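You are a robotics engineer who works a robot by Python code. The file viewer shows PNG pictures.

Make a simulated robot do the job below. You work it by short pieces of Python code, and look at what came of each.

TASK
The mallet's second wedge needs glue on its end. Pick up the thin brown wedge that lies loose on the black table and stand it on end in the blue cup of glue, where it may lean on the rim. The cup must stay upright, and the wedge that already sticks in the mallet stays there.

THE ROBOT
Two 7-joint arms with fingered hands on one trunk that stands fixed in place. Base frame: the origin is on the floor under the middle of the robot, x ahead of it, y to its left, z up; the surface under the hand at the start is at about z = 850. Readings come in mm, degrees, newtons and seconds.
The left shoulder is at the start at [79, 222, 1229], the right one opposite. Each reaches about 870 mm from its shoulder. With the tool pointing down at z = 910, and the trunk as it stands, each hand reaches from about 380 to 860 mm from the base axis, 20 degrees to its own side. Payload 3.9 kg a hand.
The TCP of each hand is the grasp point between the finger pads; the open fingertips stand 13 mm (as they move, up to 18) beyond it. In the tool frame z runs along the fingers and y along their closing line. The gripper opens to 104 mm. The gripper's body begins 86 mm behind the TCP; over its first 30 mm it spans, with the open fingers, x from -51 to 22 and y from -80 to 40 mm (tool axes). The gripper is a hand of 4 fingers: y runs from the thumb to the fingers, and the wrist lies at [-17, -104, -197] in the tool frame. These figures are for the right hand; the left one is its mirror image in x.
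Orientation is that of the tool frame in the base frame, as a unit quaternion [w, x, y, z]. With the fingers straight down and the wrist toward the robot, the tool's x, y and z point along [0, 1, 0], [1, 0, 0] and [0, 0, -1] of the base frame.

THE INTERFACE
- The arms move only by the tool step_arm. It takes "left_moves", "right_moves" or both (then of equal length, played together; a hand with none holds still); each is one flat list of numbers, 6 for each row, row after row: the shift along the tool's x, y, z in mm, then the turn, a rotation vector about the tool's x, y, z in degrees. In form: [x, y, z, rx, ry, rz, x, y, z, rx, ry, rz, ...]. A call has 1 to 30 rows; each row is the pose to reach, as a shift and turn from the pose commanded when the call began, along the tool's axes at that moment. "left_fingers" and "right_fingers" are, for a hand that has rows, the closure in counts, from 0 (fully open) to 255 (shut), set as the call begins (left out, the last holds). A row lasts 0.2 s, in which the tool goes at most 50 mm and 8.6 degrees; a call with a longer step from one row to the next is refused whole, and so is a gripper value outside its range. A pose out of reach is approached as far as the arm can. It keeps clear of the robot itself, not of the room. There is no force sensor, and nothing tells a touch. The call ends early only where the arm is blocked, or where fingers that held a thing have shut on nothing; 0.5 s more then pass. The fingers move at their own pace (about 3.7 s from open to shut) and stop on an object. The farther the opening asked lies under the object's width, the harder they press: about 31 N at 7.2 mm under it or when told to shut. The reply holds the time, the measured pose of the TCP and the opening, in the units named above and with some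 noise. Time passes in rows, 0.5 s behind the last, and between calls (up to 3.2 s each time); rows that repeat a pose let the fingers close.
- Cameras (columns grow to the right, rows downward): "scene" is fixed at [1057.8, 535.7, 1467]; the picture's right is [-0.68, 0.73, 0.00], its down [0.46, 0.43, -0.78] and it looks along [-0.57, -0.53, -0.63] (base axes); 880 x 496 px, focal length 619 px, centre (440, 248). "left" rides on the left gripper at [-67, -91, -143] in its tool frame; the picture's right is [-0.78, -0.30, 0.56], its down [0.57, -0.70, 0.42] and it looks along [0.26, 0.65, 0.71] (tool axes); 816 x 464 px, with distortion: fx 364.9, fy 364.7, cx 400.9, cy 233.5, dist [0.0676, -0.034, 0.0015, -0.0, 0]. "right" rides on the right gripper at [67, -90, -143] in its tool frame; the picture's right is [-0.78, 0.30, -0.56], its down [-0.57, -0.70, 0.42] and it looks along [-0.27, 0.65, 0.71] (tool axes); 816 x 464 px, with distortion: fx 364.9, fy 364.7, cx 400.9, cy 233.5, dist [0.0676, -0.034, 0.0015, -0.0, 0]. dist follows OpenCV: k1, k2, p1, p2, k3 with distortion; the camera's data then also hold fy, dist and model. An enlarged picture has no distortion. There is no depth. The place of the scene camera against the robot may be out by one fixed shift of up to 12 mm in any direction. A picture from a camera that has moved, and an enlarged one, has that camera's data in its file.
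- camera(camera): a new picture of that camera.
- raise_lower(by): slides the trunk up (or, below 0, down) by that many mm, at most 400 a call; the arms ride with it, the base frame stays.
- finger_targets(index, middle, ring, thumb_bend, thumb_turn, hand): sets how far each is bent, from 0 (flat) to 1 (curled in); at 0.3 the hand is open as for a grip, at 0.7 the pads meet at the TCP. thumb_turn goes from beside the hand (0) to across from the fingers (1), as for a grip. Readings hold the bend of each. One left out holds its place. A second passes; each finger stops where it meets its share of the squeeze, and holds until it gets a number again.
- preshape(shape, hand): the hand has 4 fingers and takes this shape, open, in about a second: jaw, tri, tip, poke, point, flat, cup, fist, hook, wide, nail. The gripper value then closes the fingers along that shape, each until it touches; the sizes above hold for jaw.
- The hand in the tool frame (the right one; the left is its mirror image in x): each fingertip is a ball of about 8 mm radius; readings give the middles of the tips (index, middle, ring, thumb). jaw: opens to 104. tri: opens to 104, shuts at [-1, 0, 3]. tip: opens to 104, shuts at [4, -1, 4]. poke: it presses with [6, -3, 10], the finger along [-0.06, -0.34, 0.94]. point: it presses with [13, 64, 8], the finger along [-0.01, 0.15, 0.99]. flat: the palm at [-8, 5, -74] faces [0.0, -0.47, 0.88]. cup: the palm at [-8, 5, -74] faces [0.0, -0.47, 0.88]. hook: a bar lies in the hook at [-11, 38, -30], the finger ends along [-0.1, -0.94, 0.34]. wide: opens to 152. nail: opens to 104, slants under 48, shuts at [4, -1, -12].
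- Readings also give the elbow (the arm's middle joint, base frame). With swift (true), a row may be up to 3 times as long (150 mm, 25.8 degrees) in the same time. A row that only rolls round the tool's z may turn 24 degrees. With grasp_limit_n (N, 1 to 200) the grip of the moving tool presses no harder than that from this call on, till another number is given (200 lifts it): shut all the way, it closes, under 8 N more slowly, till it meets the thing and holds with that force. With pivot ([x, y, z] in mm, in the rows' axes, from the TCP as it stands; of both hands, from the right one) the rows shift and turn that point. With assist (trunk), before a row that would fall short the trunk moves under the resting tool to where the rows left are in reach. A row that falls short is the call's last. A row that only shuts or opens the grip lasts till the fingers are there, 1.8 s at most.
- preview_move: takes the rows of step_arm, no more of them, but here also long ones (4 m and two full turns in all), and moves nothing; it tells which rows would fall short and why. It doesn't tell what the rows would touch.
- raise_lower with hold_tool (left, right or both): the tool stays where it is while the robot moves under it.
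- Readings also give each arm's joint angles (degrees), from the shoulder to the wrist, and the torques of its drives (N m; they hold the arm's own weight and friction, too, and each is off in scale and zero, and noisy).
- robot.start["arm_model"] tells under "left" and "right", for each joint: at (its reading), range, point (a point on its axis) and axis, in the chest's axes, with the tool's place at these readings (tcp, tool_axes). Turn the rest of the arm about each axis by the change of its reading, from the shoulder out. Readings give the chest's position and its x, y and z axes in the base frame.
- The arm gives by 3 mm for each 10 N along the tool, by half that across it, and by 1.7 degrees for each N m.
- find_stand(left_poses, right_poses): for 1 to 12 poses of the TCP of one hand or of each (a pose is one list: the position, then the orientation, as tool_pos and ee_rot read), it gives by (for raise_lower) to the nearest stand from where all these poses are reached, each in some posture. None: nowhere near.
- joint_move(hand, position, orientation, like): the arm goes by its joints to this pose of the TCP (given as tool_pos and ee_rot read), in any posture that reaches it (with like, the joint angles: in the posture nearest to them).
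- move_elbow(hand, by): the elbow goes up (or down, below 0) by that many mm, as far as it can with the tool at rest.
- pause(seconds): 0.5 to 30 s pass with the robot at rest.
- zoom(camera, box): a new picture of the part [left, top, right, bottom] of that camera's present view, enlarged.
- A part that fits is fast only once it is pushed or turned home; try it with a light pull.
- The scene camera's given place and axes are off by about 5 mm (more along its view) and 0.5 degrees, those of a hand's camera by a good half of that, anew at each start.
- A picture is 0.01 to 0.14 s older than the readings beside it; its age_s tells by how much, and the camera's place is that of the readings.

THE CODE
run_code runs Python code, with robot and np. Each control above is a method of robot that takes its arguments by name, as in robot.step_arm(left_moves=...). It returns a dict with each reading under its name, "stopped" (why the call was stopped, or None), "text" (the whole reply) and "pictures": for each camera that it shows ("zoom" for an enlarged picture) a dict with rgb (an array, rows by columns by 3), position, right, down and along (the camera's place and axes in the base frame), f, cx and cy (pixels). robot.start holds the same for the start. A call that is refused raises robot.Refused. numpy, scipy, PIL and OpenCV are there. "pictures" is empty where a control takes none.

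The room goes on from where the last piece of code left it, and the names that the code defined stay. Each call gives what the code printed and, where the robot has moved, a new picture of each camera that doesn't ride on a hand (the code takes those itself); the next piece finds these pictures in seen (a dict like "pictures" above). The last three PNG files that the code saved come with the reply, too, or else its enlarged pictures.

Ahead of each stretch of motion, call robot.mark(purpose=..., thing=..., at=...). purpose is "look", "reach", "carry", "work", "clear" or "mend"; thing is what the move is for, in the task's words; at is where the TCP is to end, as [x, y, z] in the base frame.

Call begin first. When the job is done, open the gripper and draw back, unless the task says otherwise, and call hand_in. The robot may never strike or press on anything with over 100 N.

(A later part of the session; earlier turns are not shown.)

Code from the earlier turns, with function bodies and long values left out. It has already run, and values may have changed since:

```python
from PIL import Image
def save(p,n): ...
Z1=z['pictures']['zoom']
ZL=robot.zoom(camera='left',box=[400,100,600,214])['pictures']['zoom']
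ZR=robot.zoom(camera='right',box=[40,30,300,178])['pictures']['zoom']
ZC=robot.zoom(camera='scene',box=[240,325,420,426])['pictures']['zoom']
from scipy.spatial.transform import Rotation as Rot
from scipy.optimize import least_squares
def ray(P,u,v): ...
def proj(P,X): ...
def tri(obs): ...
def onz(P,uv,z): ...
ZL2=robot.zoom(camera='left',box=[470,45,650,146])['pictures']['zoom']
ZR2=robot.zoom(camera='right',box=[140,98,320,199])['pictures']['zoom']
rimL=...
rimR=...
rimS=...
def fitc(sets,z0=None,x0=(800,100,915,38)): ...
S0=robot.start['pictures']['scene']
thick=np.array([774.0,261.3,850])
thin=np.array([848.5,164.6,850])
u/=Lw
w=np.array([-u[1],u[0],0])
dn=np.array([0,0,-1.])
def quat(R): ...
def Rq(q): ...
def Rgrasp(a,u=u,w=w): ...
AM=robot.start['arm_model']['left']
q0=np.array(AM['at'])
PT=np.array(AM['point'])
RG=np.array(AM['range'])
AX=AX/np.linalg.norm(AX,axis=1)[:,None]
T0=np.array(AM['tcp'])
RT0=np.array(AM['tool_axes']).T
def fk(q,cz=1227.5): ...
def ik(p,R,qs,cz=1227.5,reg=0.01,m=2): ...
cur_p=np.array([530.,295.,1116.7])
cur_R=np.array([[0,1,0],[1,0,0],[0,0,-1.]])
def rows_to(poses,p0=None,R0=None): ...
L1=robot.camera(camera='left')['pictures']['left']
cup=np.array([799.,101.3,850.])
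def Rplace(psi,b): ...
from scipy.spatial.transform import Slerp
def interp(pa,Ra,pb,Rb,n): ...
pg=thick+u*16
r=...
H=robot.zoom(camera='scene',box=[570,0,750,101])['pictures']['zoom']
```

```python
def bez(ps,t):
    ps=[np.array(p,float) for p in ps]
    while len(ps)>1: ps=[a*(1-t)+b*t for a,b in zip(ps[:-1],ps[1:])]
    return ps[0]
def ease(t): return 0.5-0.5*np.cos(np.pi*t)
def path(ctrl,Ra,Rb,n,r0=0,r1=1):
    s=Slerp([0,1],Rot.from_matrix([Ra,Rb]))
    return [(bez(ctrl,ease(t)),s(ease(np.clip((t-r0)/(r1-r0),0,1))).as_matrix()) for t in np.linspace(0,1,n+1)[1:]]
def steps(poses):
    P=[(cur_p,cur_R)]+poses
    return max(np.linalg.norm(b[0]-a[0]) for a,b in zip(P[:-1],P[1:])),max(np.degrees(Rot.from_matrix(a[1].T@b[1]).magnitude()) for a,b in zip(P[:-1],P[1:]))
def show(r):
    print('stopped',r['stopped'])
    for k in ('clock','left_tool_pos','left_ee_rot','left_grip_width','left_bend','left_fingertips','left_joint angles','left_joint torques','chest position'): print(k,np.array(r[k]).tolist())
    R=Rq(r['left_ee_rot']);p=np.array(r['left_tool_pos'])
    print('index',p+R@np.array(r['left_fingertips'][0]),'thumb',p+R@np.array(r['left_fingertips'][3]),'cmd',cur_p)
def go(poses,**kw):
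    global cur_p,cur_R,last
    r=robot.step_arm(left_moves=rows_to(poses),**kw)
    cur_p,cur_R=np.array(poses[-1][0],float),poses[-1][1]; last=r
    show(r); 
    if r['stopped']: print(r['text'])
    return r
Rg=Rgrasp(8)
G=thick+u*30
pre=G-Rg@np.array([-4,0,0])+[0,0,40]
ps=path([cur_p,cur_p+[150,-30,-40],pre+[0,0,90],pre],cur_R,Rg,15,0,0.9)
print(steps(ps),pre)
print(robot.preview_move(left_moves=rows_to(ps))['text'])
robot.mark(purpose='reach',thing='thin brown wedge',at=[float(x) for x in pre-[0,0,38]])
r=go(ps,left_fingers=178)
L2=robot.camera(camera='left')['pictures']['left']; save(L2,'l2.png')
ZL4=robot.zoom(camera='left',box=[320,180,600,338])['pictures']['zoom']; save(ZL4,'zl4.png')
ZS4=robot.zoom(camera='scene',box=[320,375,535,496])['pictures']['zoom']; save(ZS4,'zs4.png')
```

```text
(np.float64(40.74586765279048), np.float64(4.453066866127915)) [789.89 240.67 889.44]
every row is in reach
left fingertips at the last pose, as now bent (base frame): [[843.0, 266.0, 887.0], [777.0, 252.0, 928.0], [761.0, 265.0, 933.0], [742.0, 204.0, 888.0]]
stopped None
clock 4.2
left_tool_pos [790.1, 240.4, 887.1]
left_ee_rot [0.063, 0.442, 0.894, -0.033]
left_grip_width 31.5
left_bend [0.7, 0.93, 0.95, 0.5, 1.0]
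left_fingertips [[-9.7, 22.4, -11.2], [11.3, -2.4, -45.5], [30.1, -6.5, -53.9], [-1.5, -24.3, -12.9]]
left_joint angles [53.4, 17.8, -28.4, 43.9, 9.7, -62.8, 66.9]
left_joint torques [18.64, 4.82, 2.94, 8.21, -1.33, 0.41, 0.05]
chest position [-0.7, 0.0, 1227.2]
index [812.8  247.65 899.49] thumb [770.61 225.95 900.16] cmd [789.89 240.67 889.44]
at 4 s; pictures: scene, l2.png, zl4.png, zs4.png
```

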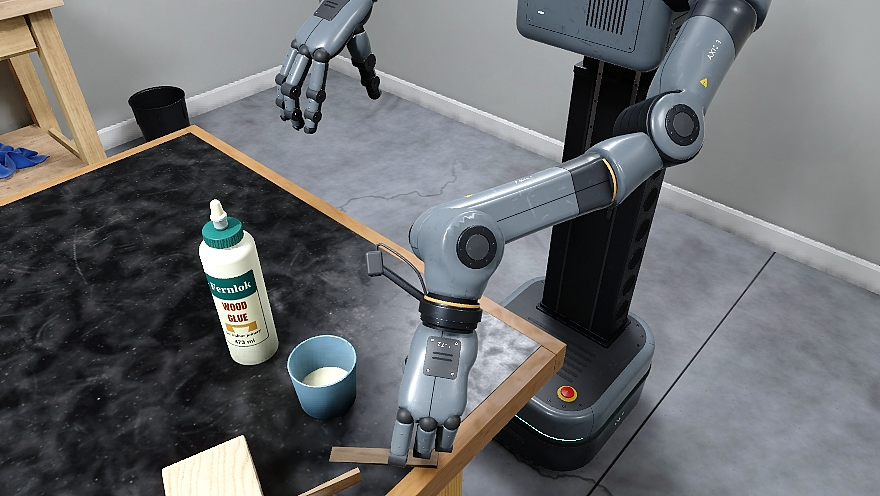

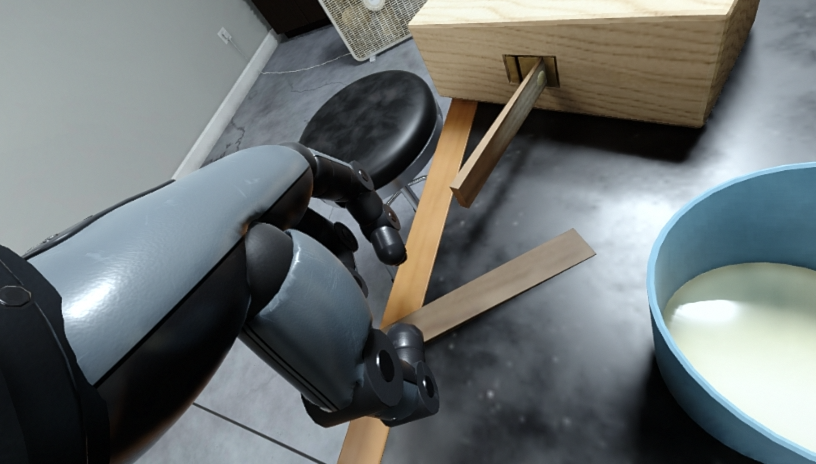

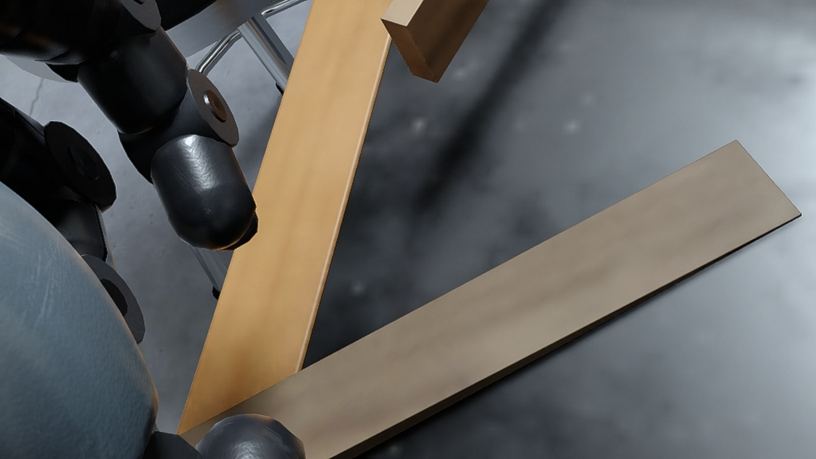

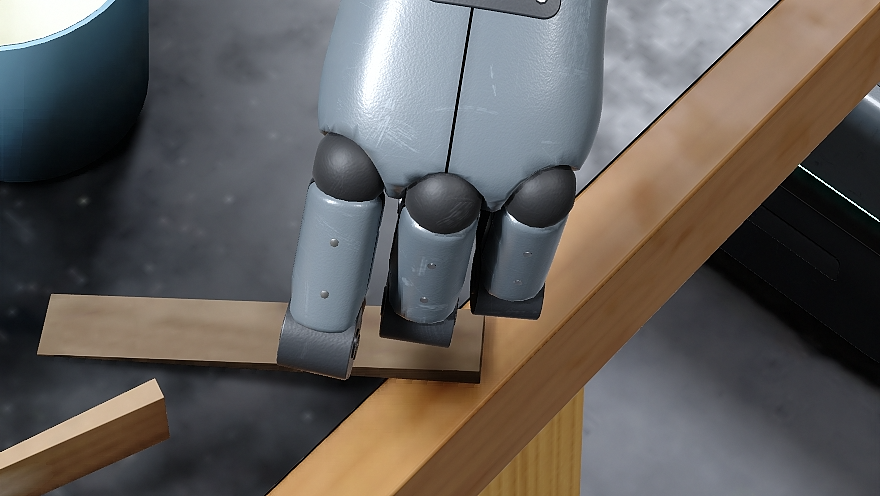

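```python
from PIL import ImageDraw
def tips(r):
    R=Rq(r['left_ee_rot']);p=np.array(r['left_tool_pos']);return p+np.array(r['left_fingertips'])@R.T
T=tips(r)
print({k:v for k,v in ZL4.items() if k!='rgb'})
def overlay(P,name,balls=(),lines=()):
    im=Image.fromarray(P['rgb']).copy();d=ImageDraw.Draw(im)
    for X,rad in balls:
        X=np.array(X);v=X-P['position'];v/=np.linalg.norm(v);a=np.cross(v,[0,0,1.]);a/=np.linalg.norm(a);b=np.cross(v,a)
        c=[X+rad*(a*np.cos(t)+b*np.sin(t)) for t in np.linspace(0,2*np.pi,40)]
        d.line([tuple(x) for x in proj(P,c)],fill=(0,255,0))
    for l in lines: d.line([tuple(x) for x in proj(P,np.array(l))],fill=(255,0,0))
    im.save(name)
W=[thick-w*9.5+[0,0,4],thick+w*9.5+[0,0,4],thin+w*9.5,thin-w*9.5,thick-w*9.5+[0,0,4]]
ZL5=robot.zoom(camera='left',box=[290,220,540,370])['pictures']['zoom']
overlay(ZL4,'o1.png',[(T[0],8),(T[3],8)],[W]);overlay(ZL5,'o2.png',[(T[0],8),(T[3],8)],[W])
print('thin far',tri([(ZL4,(737,140)),(ZL,(409,127)),(ZR,(491,244))]))
print('thin near',tri([(ZL4,(801,214)),(ZL,(456,128))]))
print('mw',tri([(ZL4,(406,27)),(ZL,(247,151)),(ZR,(380,83))]))
for z in (849,850,851):
    print(z,onz(ZL4,(737,140),z),onz(ZL4,(801,214),z))
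    for uv in ((300,372),(335,454)):
        X=onz(ZL4,uv,z+4.0);print('   ',X,(X-thick)@u,(X-thick)@w)
```

```text
{'position': array([ 745.2,  148.5, 1037.3]), 'right': array([ 0.28, -0.85, -0.44]), 'down': array([-0.87, -0.02, -0.5 ]), 'along': array([ 0.42,  0.52, -0.75]), 'f': 1065.5, 'cx': 239.7, 'cy': 155.9, 'age_s': 0.026}
thin far (array([856.03, 171.27, 849.59]), [1.5, 0.8, 1.0])
thin near (array([839.15, 160.3 , 852.61]), [1.1, 1.1])
mw (array([853.58, 222.3 , 891.57]), [1.4, 0.4, 1.6])
849 [856.52 172.9  849.  ] [841.62 161.5  849.  ]
    [799.18 247.19 853.  ] 26.548480225851478 11.33771537291843
    [784.64 235.58 853.  ] 26.86697397534039 -7.264228844892343
850 [855.93 172.77 850.  ] [841.11 161.43 850.  ]
    [798.89 246.65 854.  ] 26.793901742618168 10.778874005178833
    [784.43 235.11 854.  ] 27.110667365414223 -7.722137254315051
851 [855.34 172.64 851.  ] [840.6  161.36 851.  ]
    [798.6  246.12 855.  ] 27.03932325938486 10.220032637439239
    [784.21 234.64 855.  ] 27.354360755488056 -8.180045663737761
at 4 s; pictures: o1.png, o2.png
```

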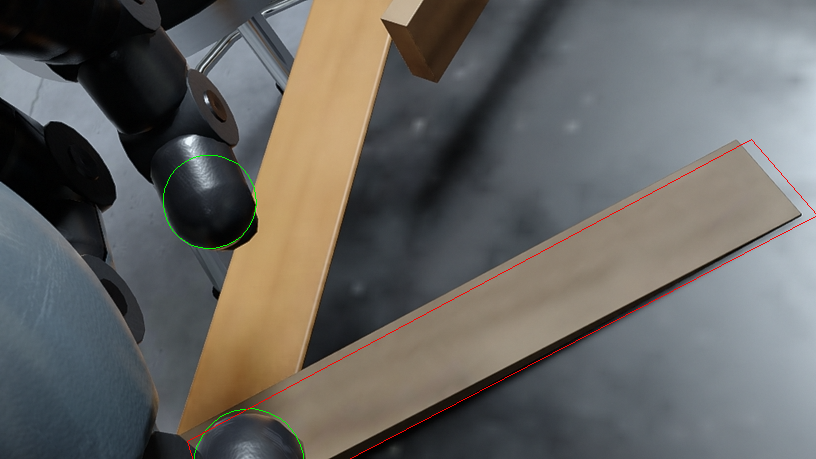

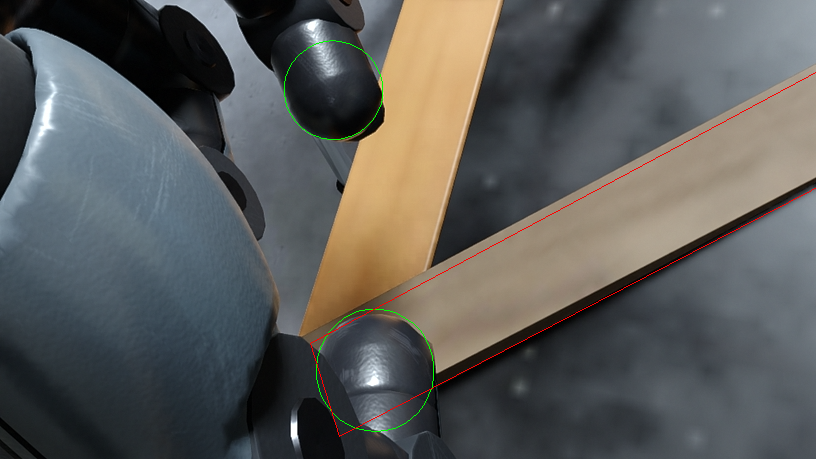

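```python
off=cur_p-np.array(r['left_tool_pos']); print(off)
Rg2=Rot.from_euler('z',8,degrees=True).as_matrix()@Rg
mid=np.array([-5.6,-0.9,-12.05])
tgt=thick+u*30+w*1.2; tgt[2]=859.0
pg=tgt-Rg2@mid+off
ps=path([cur_p,pg+[0,0,20],pg],cur_R,Rg2,7,0,0.7)
print(steps(ps),pg)
robot.mark(purpose='reach',thing='thin brown wedge',at=[float(x) for x in pg-off])
r=go(ps)
T=tips(r)
ZL6=robot.zoom(camera='left',box=[310,220,530,344])['pictures']['zoom']; save(ZL6,'zl6.png')
W=[thick-w*8+[0,0,6],thick+w*10.4+[0,0,6],thin-u*2+w*10.4+[0,0,1],thin-u*2-w*8+[0,0,1],thick-w*8+[0,0,6]]
overlay(ZL6,'o1.png',[(T[0],8),(T[3],8)],[W])
ZR6=robot.zoom(camera='right',box=[40,45,180,124])['pictures']['zoom']; save(ZR6,'zr6.png')
for t in (T[0],T[3]): print((t-thick)@u,(t-thick)@w,t[2])
```

```text
[-0.21  0.27  2.34]
(np.float64(9.088442084400954), np.float64(2.5195705642093578)) [790.92 241.89 848.63]
stopped None
clock 5.9
left_tool_pos [791.2, 241.6, 847.4]
left_ee_rot [0.066, 0.378, 0.923, -0.029]
left_grip_width 31.5
left_bend [0.7, 0.93, 0.95, 0.5, 1.0]
left_fingertips [[-9.7, 22.4, -11.2], [11.3, -2.4, -45.5], [30.1, -6.5, -53.9], [-1.5, -24.3, -12.9]]
left_joint angles [57.5, 12.9, -31.5, 28.7, 6.7, -57.2, 77.5]
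left_joint torques [19.28, 4.39, 1.6, 7.55, -1.22, 0.24, 0.03]
chest position [-0.8, 0.1, 1227.2]
index [812.64 251.99 859.8 ] thumb [773.92 224.58 860.47] cmd [790.92 241.89 848.63]
30.95900135939304 24.926809252534408 859.7965560344396
29.041121569980625 -22.47454373895833 860.469959100409
at 6 s; pictures: scene, zl6.png, o1.png, zr6.png
```

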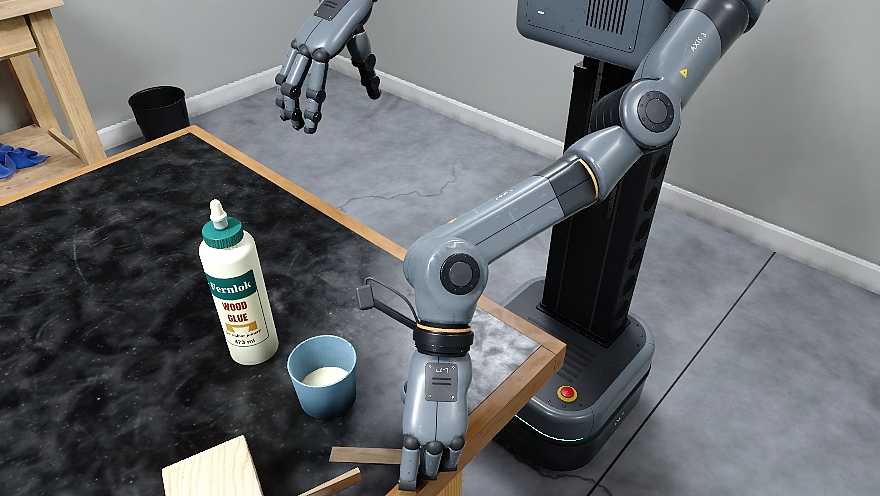

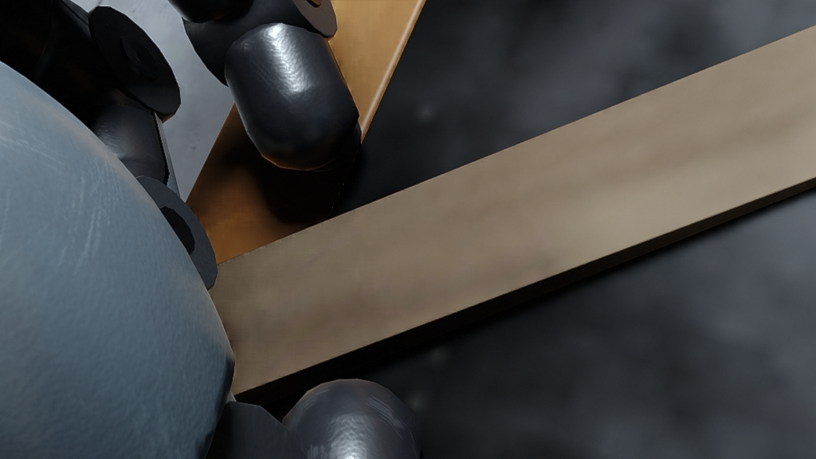

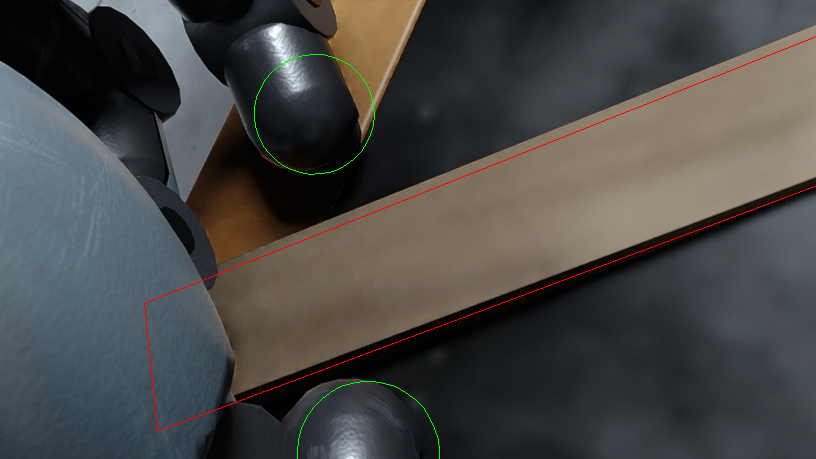

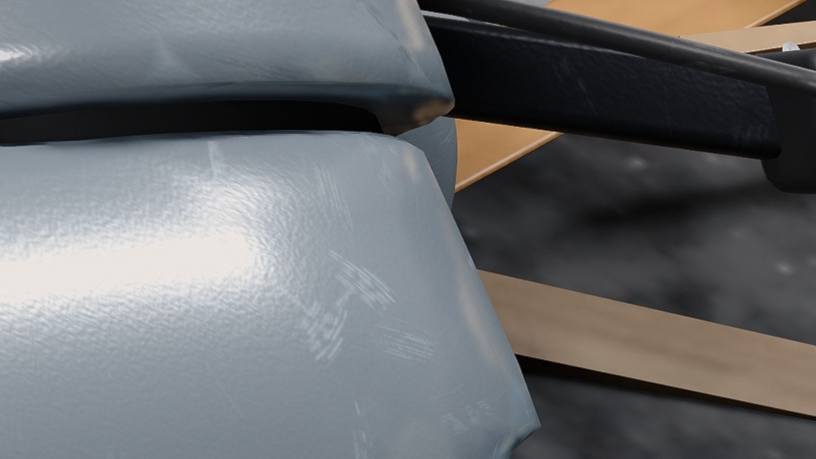

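```python
r=go([(cur_p-[0,0,2.2],cur_R)])
ZL7=robot.zoom(camera='left',box=[310,220,530,344])['pictures']['zoom']; save(ZL7,'zl7.png')
```

```text
stopped None
clock 6.4
left_tool_pos [790.2, 240.9, 846.0]
left_ee_rot [0.066, 0.378, 0.923, -0.028]
left_grip_width 31.5
left_bend [0.7, 0.93, 0.95, 0.5, 1.0]
left_fingertips [[-9.7, 22.4, -11.2], [11.3, -2.4, -45.5], [30.1, -6.5, -53.9], [-1.5, -24.3, -12.9]]
left_joint angles [57.5, 12.7, -31.6, 28.4, 6.6, -57.0, 77.7]
left_joint torques [19.05, 4.29, 1.52, 7.17, -1.13, 0.25, 0.01]
chest position [-0.9, 0.1, 1227.2]
index [811.63 251.27 858.43] thumb [772.91 223.85 859.03] cmd [790.92 241.89 846.43]
at 6 s; pictures: scene, zl7.png
```

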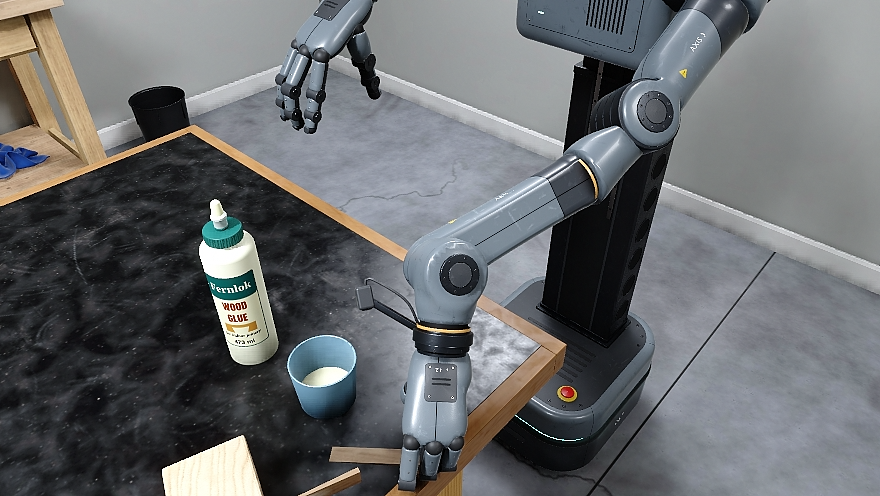

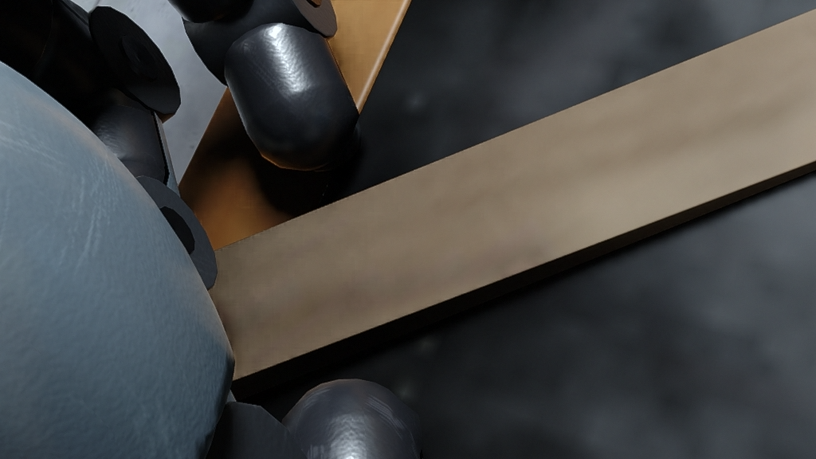

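```python
r=go([(cur_p-[0,0,2.2],cur_R)])
ZL8=robot.zoom(camera='left',box=[310,220,530,344])['pictures']['zoom']; save(ZL8,'zl8.png')
```

```text
stopped None
clock 6.8
left_tool_pos [790.2, 240.7, 845.6]
left_ee_rot [0.066, 0.378, 0.923, -0.028]
left_grip_width 31.7
left_bend [0.7, 0.93, 0.95, 0.5, 1.0]
left_fingertips [[-9.7, 22.4, -11.2], [11.3, -2.4, -45.5], [30.1, -6.5, -53.9], [-1.5, -24.3, -12.9]]
left_joint angles [57.9, 12.4, -31.8, 27.3, 6.8, -56.4, 77.7]
left_joint torques [17.88, 3.66, 1.3, 6.41, -0.84, 0.17, -0.04]
chest position [-1.4, -0.8, 1227.6]
index [811.63 251.07 858.03] thumb [772.91 223.65 858.63] cmd [790.92 241.89 844.23]
at 7 s; pictures: scene, zl8.png
```

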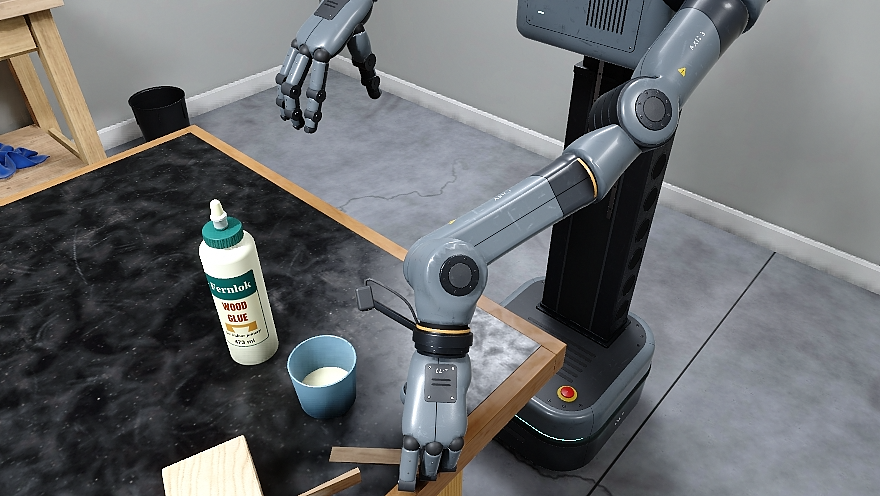

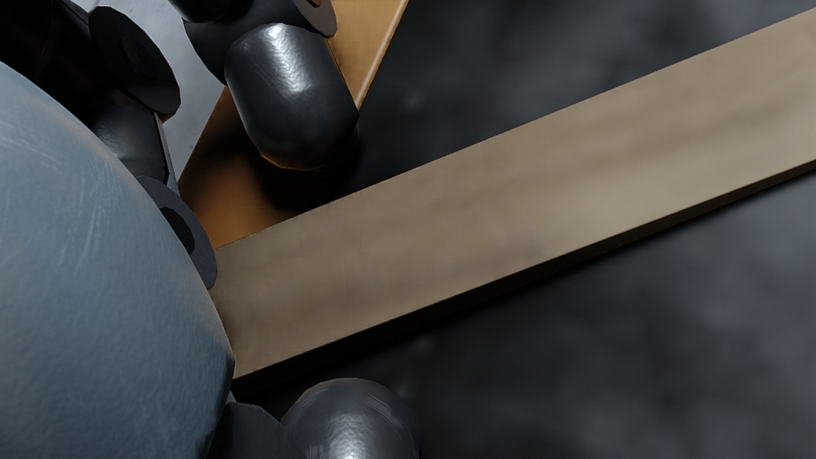

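```python
r=go([(cur_p,cur_R)],left_fingers=255,grasp_limit_n=5)
print(r['text'][:300])
ZL9=robot.zoom(camera='left',box=[310,220,530,344])['pictures']['zoom']; save(ZL9,'zl9.png')
L3=robot.camera(camera='left')['pictures']['left']; save(L3,'l3.png')
ZS9=robot.zoom(camera='scene',box=[320,406,480,496])['pictures']['zoom']; save(ZS9,'zs9.png')
```

```text
stopped None
clock 8.3
left_tool_pos [790.5, 241.0, 845.2]
left_ee_rot [0.066, 0.378, 0.923, -0.028]
left_grip_width 13.9
left_bend [0.74, 0.95, 0.97, 0.5, 1.0]
left_fingertips [[-7.1, 11.3, -12.2], [11.1, -2.8, -48.6], [30.1, -7.2, -56.5], [-0.9, -18.9, -14.3]]
left_joint angles [57.8, 12.4, -31.8, 27.4, 6.7, -56.4, 77.7]
left_joint torques [17.13, 4.53, 1.38, 6.22, -0.82, -0.03, -0.05]
chest position [-1.3, -0.8, 1227.5]
index [802.21 245.36 858.27] thumb [776.44 228.36 859.52] cmd [790.92 241.89 844.23]
clock: 8.3
left_tool_pos: [790.5, 241.0, 845.2]
left_ee_rot: [0.066, 0.378, 0.923, -0.028]
left_grip_width: 13.9
left_shape: nail
left_bend: [0.74, 0.95, 0.97, 0.5, 1.0]
left_fingertips: [[-7.1, 11.3, -12.2], [11.1, -2.8, -48.6], [30.1, -7.2, -56.5], [-0.9, -18.9, -14.3]]
left_joint angles: [57.8, 1
at 8 s; pictures: scene, zl9.png, l3.png, zs9.png
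```

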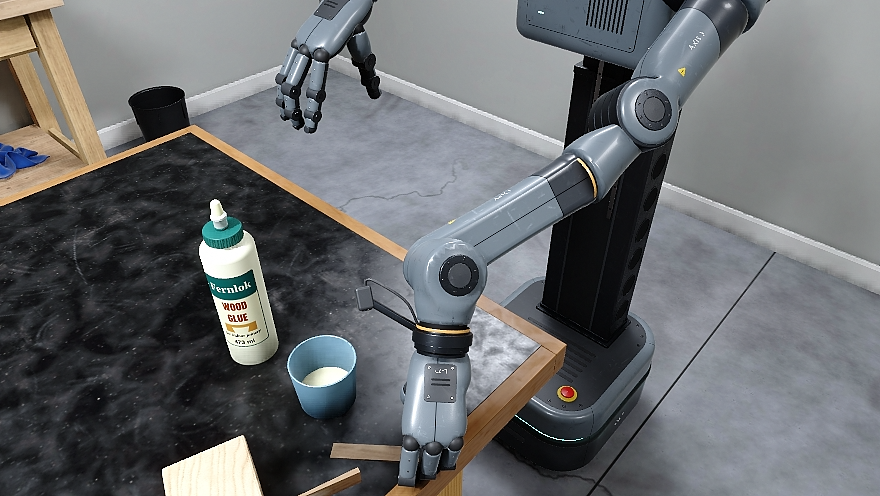

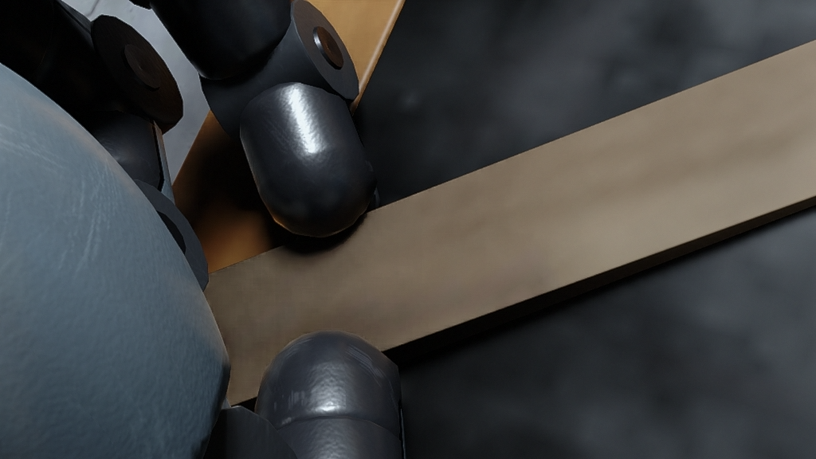

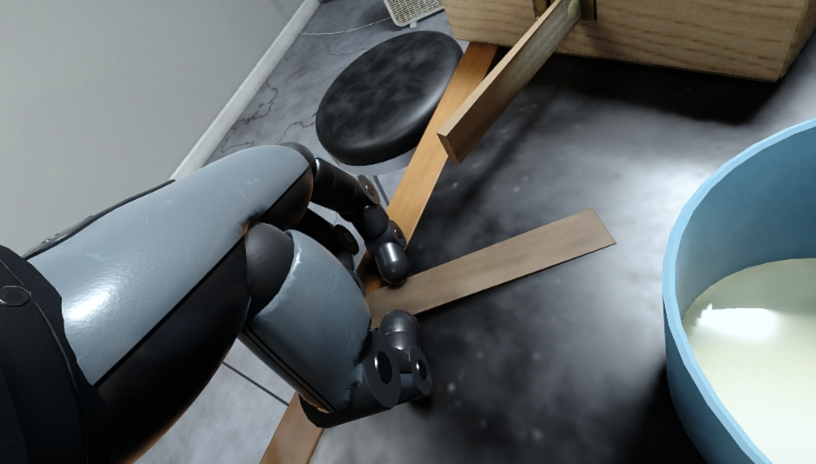

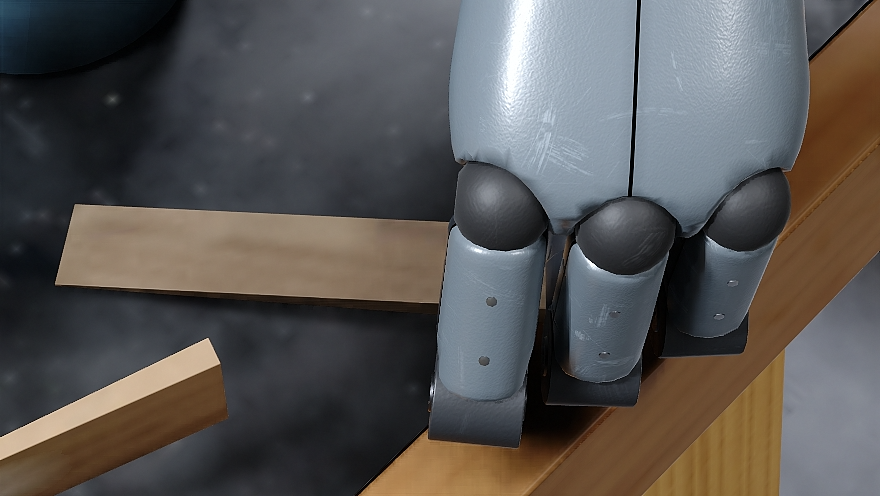

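```python
robot.mark(purpose='carry',thing='thin brown wedge',at=[835,122,935])
r=go([(cur_p+[0,0,d],cur_R) for d in (3,8,16,24)])
ZL10=robot.zoom(camera='left',box=[310,220,530,344])['pictures']['zoom']; save(ZL10,'zl10.png')
L4=robot.camera(camera='left')['pictures']['left']; save(L4,'l4.png')
ZS10=robot.zoom(camera='scene',box=[320,406,480,496])['pictures']['zoom']; save(ZS10,'zs10.png')
```

```text
stopped None
clock 9.6
left_tool_pos [789.9, 240.7, 868.2]
left_ee_rot [0.066, 0.378, 0.923, -0.028]
left_grip_width 12.6
left_bend [0.74, 0.99, 1.0, 0.5, 1.0]
left_fingertips [[-8.7, 12.1, -10.3], [11.4, -2.1, -54.7], [30.3, -4.4, -61.8], [-0.1, -18.0, -12.5]]
left_joint angles [56.2, 14.4, -29.7, 34.8, 6.0, -61.7, 76.3]
left_joint torques [18.61, 4.92, 2.23, 7.52, -1.27, 0.24, -0.02]
chest position [0.1, 0.0, 1226.1]
index [803.49 244.33 879.62] thumb [776.08 229.07 880.62] cmd [790.92 241.89 868.23]
at 10 s; pictures: scene, zl10.png, l4.png, zs10.png
```

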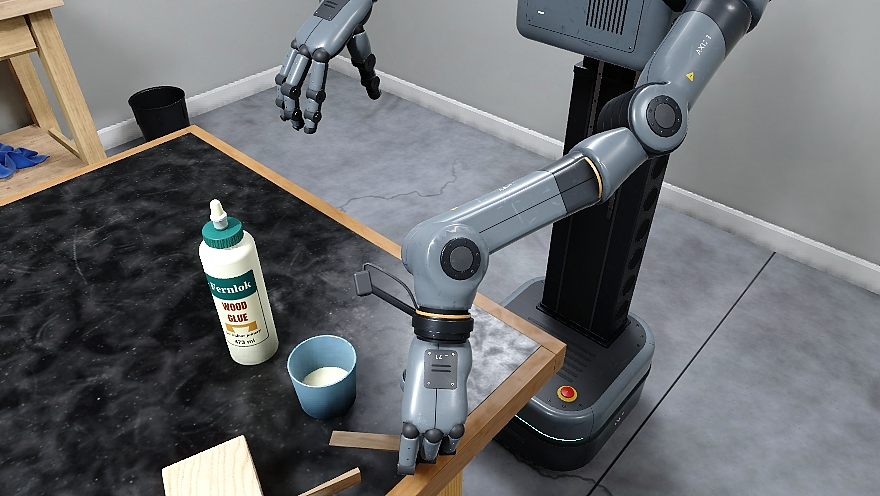

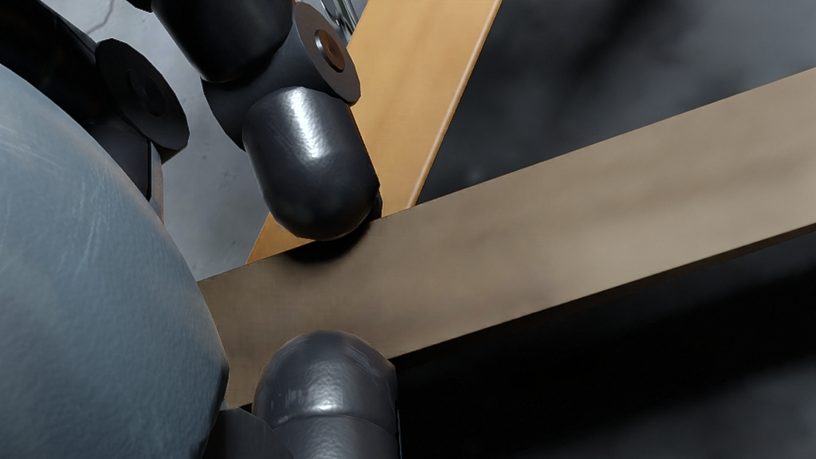

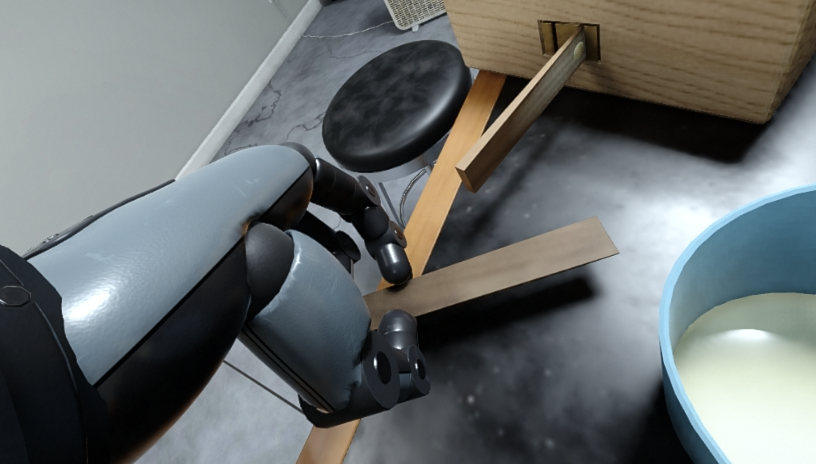

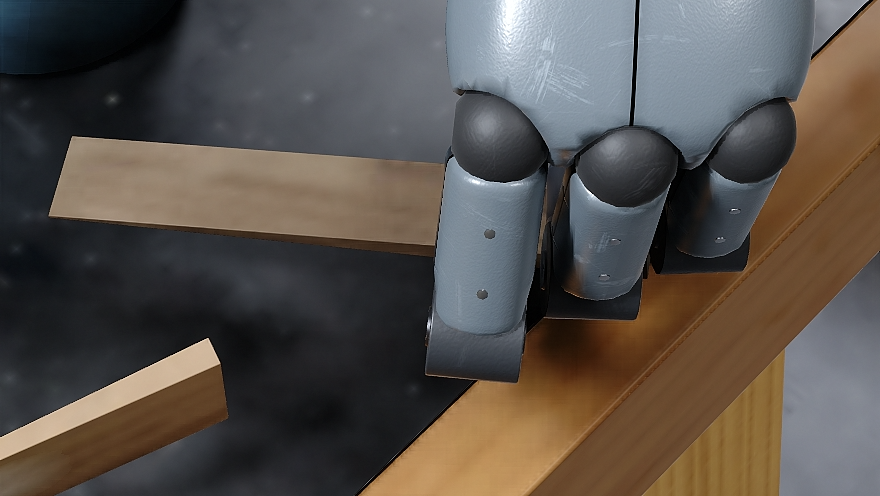

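```python
# scene camera shift from points known by the hand cameras
known=[((Z1,(216,344)),[855.7,172.0,850.0]),((Z1,(231,279)),[840.9,160.7,850.0]),((Z1,(696,296)),[767,256,854.5]),((Z1,(692,362)),[781.8,267.6,854.5]),((Z1,(343,370)),[854.3,222.2,890.8])]
def sh(P,s): Q=dict(P);Q['position']=np.array(P['position'])+s;return Q
s=least_squares(lambda s:np.r_[np.concatenate([proj(sh(P,s),X)[0]-uv for (P,uv),X in known]),s*0.3],np.zeros(3)); SS=s.x; print(SS,s.fun)
a,ea=tri([(sh(ZS10,SS),(49,216)),(L4,(597,216))]); b,eb=tri([(sh(ZS10,SS),(72,136)),(L4,(620,253))])
print(a,ea,b,eb,np.linalg.norm(a-b))
Rm=Rq(r['left_ee_rot']);pm=np.array(r['left_tool_pos']);T=tips(r)
tip_t=Rm.T@((a+b)/2-[0,0,0.5]-pm); grip_t=Rm.T@((T[0]+T[3])/2-[0,0,7.7]-pm)
ax_t=(grip_t-tip_t); print('len',np.linalg.norm(ax_t)); ax_t/=np.linalg.norm(ax_t)
wd_t=Rm.T@(a-b); wd_t-=ax_t*(wd_t@ax_t); wd_t/=np.linalg.norm(wd_t)
print(tip_t,grip_t,ax_t,wd_t)
rim2=[(815,163),(760,170),(700,194),(660,233),(647,280),(655,325),(690,382),(740,428),(795,462)]
print(fitc([(ZL2,rimL),(ZR2,rimR),(sh(ZC,SS),rimS),(L2,rim2)]))
```

```text
[-1.41 -9.57  2.77] [ 1.15 -4.77  2.87 -3.88  1.33  5.06 -0.97  5.48 -4.11 -2.03 -0.42 -2.87  0.83]
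[850.91 169.48 871.55] [0.2, 0.2] [835.64 158.56 871.51] [0.5, 0.5] 18.774204796650313
len 90.2532398506271
[-91.29 -17.21  10.36] [-3.3  -2.94 -3.78] [ 0.97  0.16 -0.16] [-0.16  0.99  0.02]
(array([799.61, 102.06, 916.49,  40.15]), np.float64(1.1238542672860308))
at 10 s; pictures: none, as the robot has not moved
```

```python
cup=np.array([799.3,101.7,849.])
Wt=np.stack([ax_t,wd_t,np.cross(ax_t,wd_t)],1)
psi=32; th=13
h=np.array([np.cos(np.radians(psi)),np.sin(np.radians(psi)),0])
Rp=Rplace(psi,th)@Wt.T
tip0=cur_p+cur_R@tip_t
tipH=cup+h*10; tipH[2]=930
n=22
tp=path([tip0,tip0+[-3,0,75],tip0+[-12,-5,105],tipH+[0,0,55],tipH],cur_R,Rp,n,0.0,1.0)
ps=[(p-R@tip_t,R) for p,R in tp]
print(steps(ps))
q=np.array(r['left_joint angles'])
hand=np.array([[x,y,z] for x in(-25,51) for y,z in((-69,-40),(60,-40),(0,0),(40,-100),(-80,-120))]+[[-80,-100,-150],[-75,-110,-170]])
rh=np.array([[515,6,1261],[543,-62,1119],[662,-50,1117],[560,-45,1200],[640,-45,1200]])
for (p,R),(t,_) in zip(ps,tp):
    q,e=ik(p,R,q); J=fk(q)[2]; Hn=p+hand@R.T
    wd=np.array([t+R@ax_t*s for s in np.linspace(0,121,25)])
    dc=np.min(np.hypot(np.hypot(*(wd-cup)[:,:2].T)-39,np.maximum(wd[:,2]-917,0)))
    print(t.round(0),p.round(0),q.round(0),round(e,1),'wedge-cup',round(dc),'hand zmin',round(Hn[:,2].min()),'bottle',round(np.min(np.hypot(Hn[:,0]-813,Hn[:,1]+35))-33),'rh',round(np.min(np.linalg.norm(np.vstack([Hn,J[5]])[:,None]-rh,axis=2))))
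print(robot.preview_move(left_moves=rows_to(ps))['text'])
```

```text
(np.float64(19.09224227511909), np.float64(8.19525184894713))
[844. 165. 872.] [791. 242. 870.] [ 57.  14. -30.  33.   6. -61.  76.] 0.0 wedge-cup 39 hand zmin 863 bottle 139 rh 209
[844. 165. 877.] [793. 243. 876.] [ 57.  15. -31.  35.   5. -62.  75.] 0.0 wedge-cup 39 hand zmin 870 bottle 138 rh 206
[844. 165. 884.] [795. 245. 886.] [ 57.  15. -31.  37.   5. -62.  73.] 0.0 wedge-cup 39 hand zmin 881 bottle 136 rh 201
[843. 165. 893.] [798. 247. 898.] [ 56.  16. -32.  39.   4. -62.  71.] 0.0 wedge-cup 38 hand zmin 895 bottle 134 rh 194
[842. 165. 903.] [802. 248. 914.] [ 56.  17. -33.  41.   3. -63.  68.] 0.0 wedge-cup 37 hand zmin 912 bottle 132 rh 186
[841. 164. 915.] [807. 249. 931.] [ 56.  19. -34.  44.   2. -63.  64.] 0.0 wedge-cup 36 hand zmin 930 bottle 130 rh 177
[840. 162. 926.] [812. 248. 949.] [ 56.  20. -36.  47.   0. -62.  61.] 0.0 wedge-cup 35 hand zmin 946 bottle 130 rh 168
[837. 160. 937.] [816. 246. 967.] [ 56.  22. -37.  49.  -1. -61.  56.] 0.0 wedge-cup 36 hand zmin 963 bottle 130 rh 159
[835. 156. 947.] [821. 240. 985.] [ 56.  23. -39.  52.  -2. -60.  52.] 0.0 wedge-cup 39 hand zmin 978 bottle 132 rh 151
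[831. 151. 955.] [ 825.  232. 1001.] [ 56.  24. -42.  55.  -3. -59.  48.] 0.0 wedge-cup 43 hand zmin 992 bottle 135 rh 145
[828. 145. 961.] [ 828.  222. 1015.] [ 56.  26. -44.  57.  -4. -57.  44.] 0.0 wedge-cup 46 hand zmin 1004 bottle 140 rh 140
[824. 139. 965.] [ 830.  209. 1026.] [ 56.  27. -46.  59.  -6. -54.  40.] 0.0 wedge-cup 48 hand zmin 1013 bottle 134 rh 138
[820. 132. 966.] [ 832.  195. 1034.] [ 56.  28. -49.  61.  -7. -52.  36.] 0.0 wedge-cup 49 hand zmin 1020 bottle 113 rh 139
[817. 125. 965.] [ 832.  180. 1039.] [ 57.  29. -51.  63.  -8. -49.  33.] 0.0 wedge-cup 49 hand zmin 1023 bottle 94 rh 143
[814. 119. 962.] [ 832.  166. 1041.] [ 57.  30. -54.  64. -10. -46.  30.] 0.0 wedge-cup 48 hand zmin 1023 bottle 77 rh 150
[811. 115. 957.] [ 832.  153. 1040.] [ 57.  30. -56.  64. -11. -43.  28.] 0.0 wedge-cup 46 hand zmin 1020 bottle 64 rh 159
[810. 111. 951.] [ 832.  142. 1037.] [ 57.  31. -58.  65. -13. -40.  26.] 0.0 wedge-cup 43 hand zmin 1016 bottle 56 rh 163
[809. 109. 945.] [ 831.  133. 1033.] [ 57.  31. -59.  64. -15. -38.  24.] 0.0 wedge-cup 39 hand zmin 1008 bottle 50 rh 157
[808. 108. 939.] [ 831.  126. 1028.] [ 57.  31. -61.  64. -16. -35.  24.] 0.0 wedge-cup 36 hand zmin 1000 bottle 48 rh 154
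[808. 107. 934.] [ 831.  122. 1024.] [ 57.  32. -61.  64. -17. -34.  23.] 0.0 wedge-cup 34 hand zmin 993 bottle 47 rh 153
[808. 107. 931.] [ 830.  119. 1021.] [ 57.  32. -62.  63. -18. -33.  23.] 0.0 wedge-cup 32 hand zmin 989 bottle 46 rh 153
[808. 107. 930.] [ 830.  118. 1020.] [ 57.  32. -62.  63. -19. -32.  23.] 0.0 wedge-cup 32 hand zmin 988 bottle 45 rh 153
every row is in reach
left fingertips at the last pose, as now bent (base frame): [[826.0, 100.0, 1018.0], [787.0, 98.0, 1049.0], [785.0, 103.0, 1069.0], [810.0, 127.0, 1021.0]]
at 10 s; pictures: scene
```

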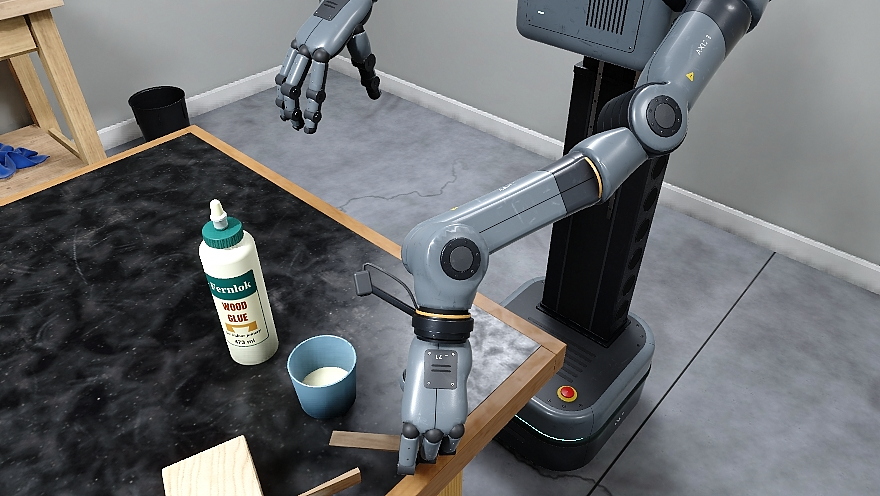

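```python
robot.mark(purpose='carry',thing='thin brown wedge',at=[838,123,943])
r=go(ps)
L5=robot.camera(camera='left')['pictures']['left']; save(L5,'l5.png')
ZL11=robot.zoom(camera='left',box=[350,170,690,361])['pictures']['zoom']; save(ZL11,'zl11.png')
ZS11=robot.zoom(camera='scene',box=[150,230,500,427])['pictures']['zoom']; save(ZS11,'zs11.png')
```

```text
stopped None
clock 14.3
left_tool_pos [830.5, 119.9, 1017.0]
left_ee_rot [-0.103, 0.779, 0.287, 0.547]
left_grip_width 12.7
left_bend [0.74, 0.97, 0.99, 0.5, 1.0]
left_fingertips [[-8.6, 10.9, -12.3], [10.5, -2.7, -52.3], [30.8, -5.9, -60.2], [-0.6, -17.9, -12.9]]
left_joint angles [56.4, 31.9, -62.3, 63.7, -18.6, -32.4, 22.9]
left_joint torques [17.69, 4.09, 8.15, 4.57, -0.65, -0.12, 0.08]
chest position [0.1, 0.0, 1226.3]
index [ 824.81  102.31 1015.5 ] thumb [ 810.09  128.14 1018.6 ] cmd [ 830.42  118.25 1019.99]
at 14 s; pictures: scene, l5.png, zl11.png, zs11.png
```

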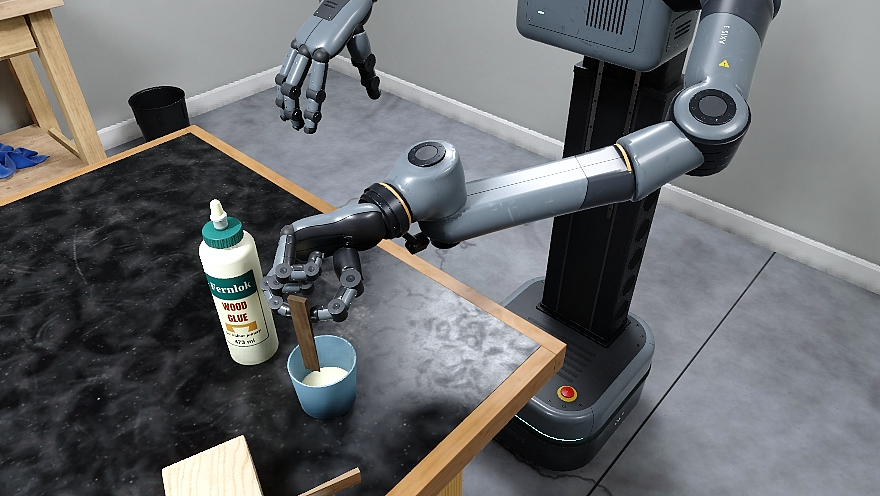

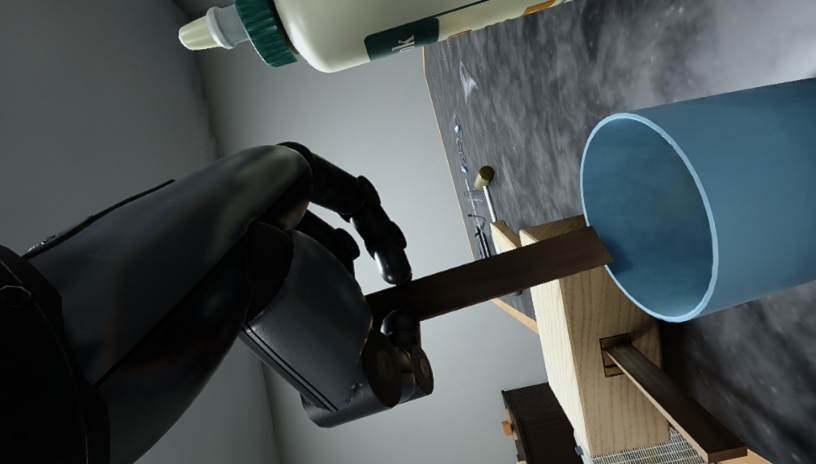

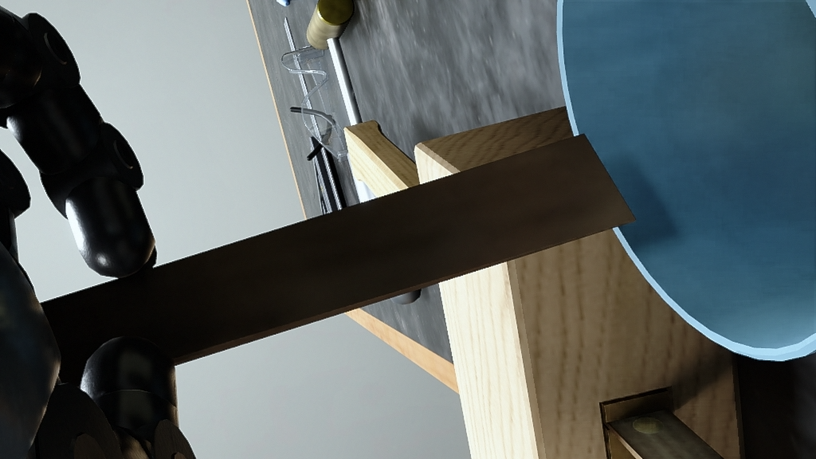

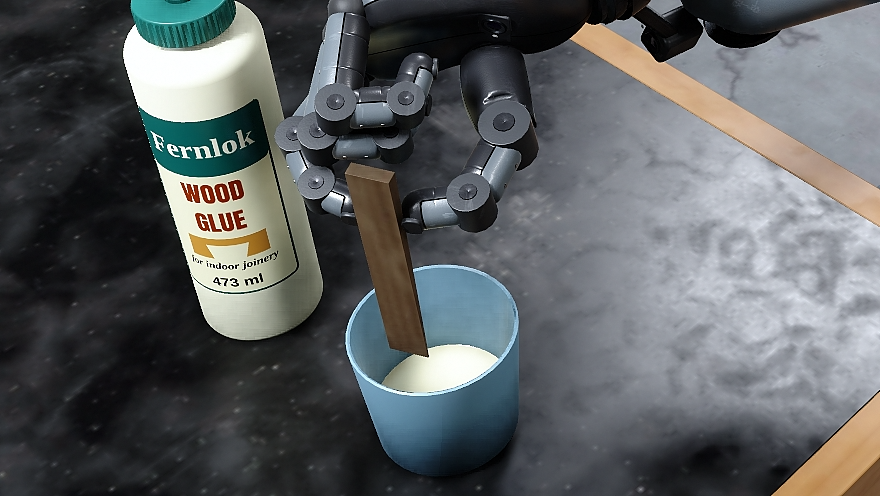

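```python
ZS12=robot.zoom(camera='scene',box=[200,285,445,423])['pictures']['zoom']; save(ZS12,'zs12.png')
ZL12=robot.zoom(camera='left',box=[416,103,816,328])['pictures']['zoom']
a,ea=tri([(sh(ZS11,SS),(390,348)),(ZL11,(584,134))]); b,eb=tri([(sh(ZS11,SS),(428,357)),(ZL11,(636,221))])
print(a,ea,b,eb,np.linalg.norm(a-b))
Rm=Rq(r['left_ee_rot']);pm=np.array(r['left_tool_pos']);T=tips(r)
print('tip now in tool',Rm.T@((a+b)/2-pm),'before',tip_t,'pred',pm+Rm@tip_t)
rim5=[(580,185),(587,140),(603,118),(622,113),(655,124),(690,163),(712,215),(718,260),(710,300),(680,322),(645,311),(612,280)]
print(fitc([(ZL2,rimL),(ZR2,rimR),(sh(ZC,SS),rimS),(L2,rim2),(L5,rim5)]))
print(fitc([(sh(ZC,SS),rimS),(L5,rim5)]))
def circ(c,rad,z): return [[c[0]+rad*np.cos(t),c[1]+rad*np.sin(t),z] for t in np.linspace(0,2*np.pi,60)]
overlay(ZL12,'o1.png',[(T[0],8),(T[3],8)],[circ(cup,40,917),[a,b]])
glue=[(303,280),(330,245),(380,216),(440,206),(490,213),(528,233)]
botS=[(310,415),(335,442),(370,458),(415,462),(470,452),(520,424),(555,385)]
for z in (860,865,870,875,880): print('glue',z,fitc([(sh(ZC,SS),glue)],z))
for z in (847,849,851): print('bot',z,fitc([(sh(ZC,SS),botS)],z))
inS=[(240,198),(259,138),(323,81),(420,57),(497,70),(545,108),(562,160),(539,225),(477,274),(370,299),(294,282),(251,240)]
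print('in',fitc([(sh(ZC,SS),inS)],917),'out',fitc([(sh(ZC,SS),rimS)],917))
```

```text
[824.27 103.86 924.57] [0.1, 0.1] [815.77 120.65 924.24] [0.3, 0.3] 18.827455936849653
tip now in tool [-89.5  -13.88  23.21] before [-91.29 -17.21  10.36] pred [807.53 108.26 927.15]
(array([799.2 , 102.99, 918.95,  39.82]), np.float64(2.0115630043211037))
(array([801.35, 104.7 , 919.72,  39.65]), np.float64(0.6158815200911474))
glue 860 (array([797.91,  98.12, 915.  ,  33.32]), np.float64(0.23622737550182277))
glue 865 (array([800.03, 101.63, 919.66,  33.05]), np.float64(0.23429034445853))
glue 870 (array([802.15, 105.14, 915.  ,  32.77]), np.float64(0.23235331334757298))
glue 875 (array([ 804.27,  108.65, 2135.06,   32.5 ]), np.float64(0.2304162828954401))
glue 880 (array([806.39, 112.16, 915.02,  32.23]), np.float64(0.22847925123323146))
bot 847 (array([799.01, 100.06, 915.  ,  34.14]), np.float64(0.211505579172857))
bot 849 (array([799.84, 101.42, 913.81,  34.03]), np.float64(0.2108263340185802))
bot 851 (array([800.67, 102.79, 915.  ,  33.92]), np.float64(0.21014708922588943))
in (array([800.2 , 102.96, 915.  ,  37.57]), np.float64(0.26915888995116233)) out (array([800.24, 102.85, 915.  ,  39.34]), np.float64(0.2218161473749649))
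at 14 s; pictures: zs12.png, o1.png
```

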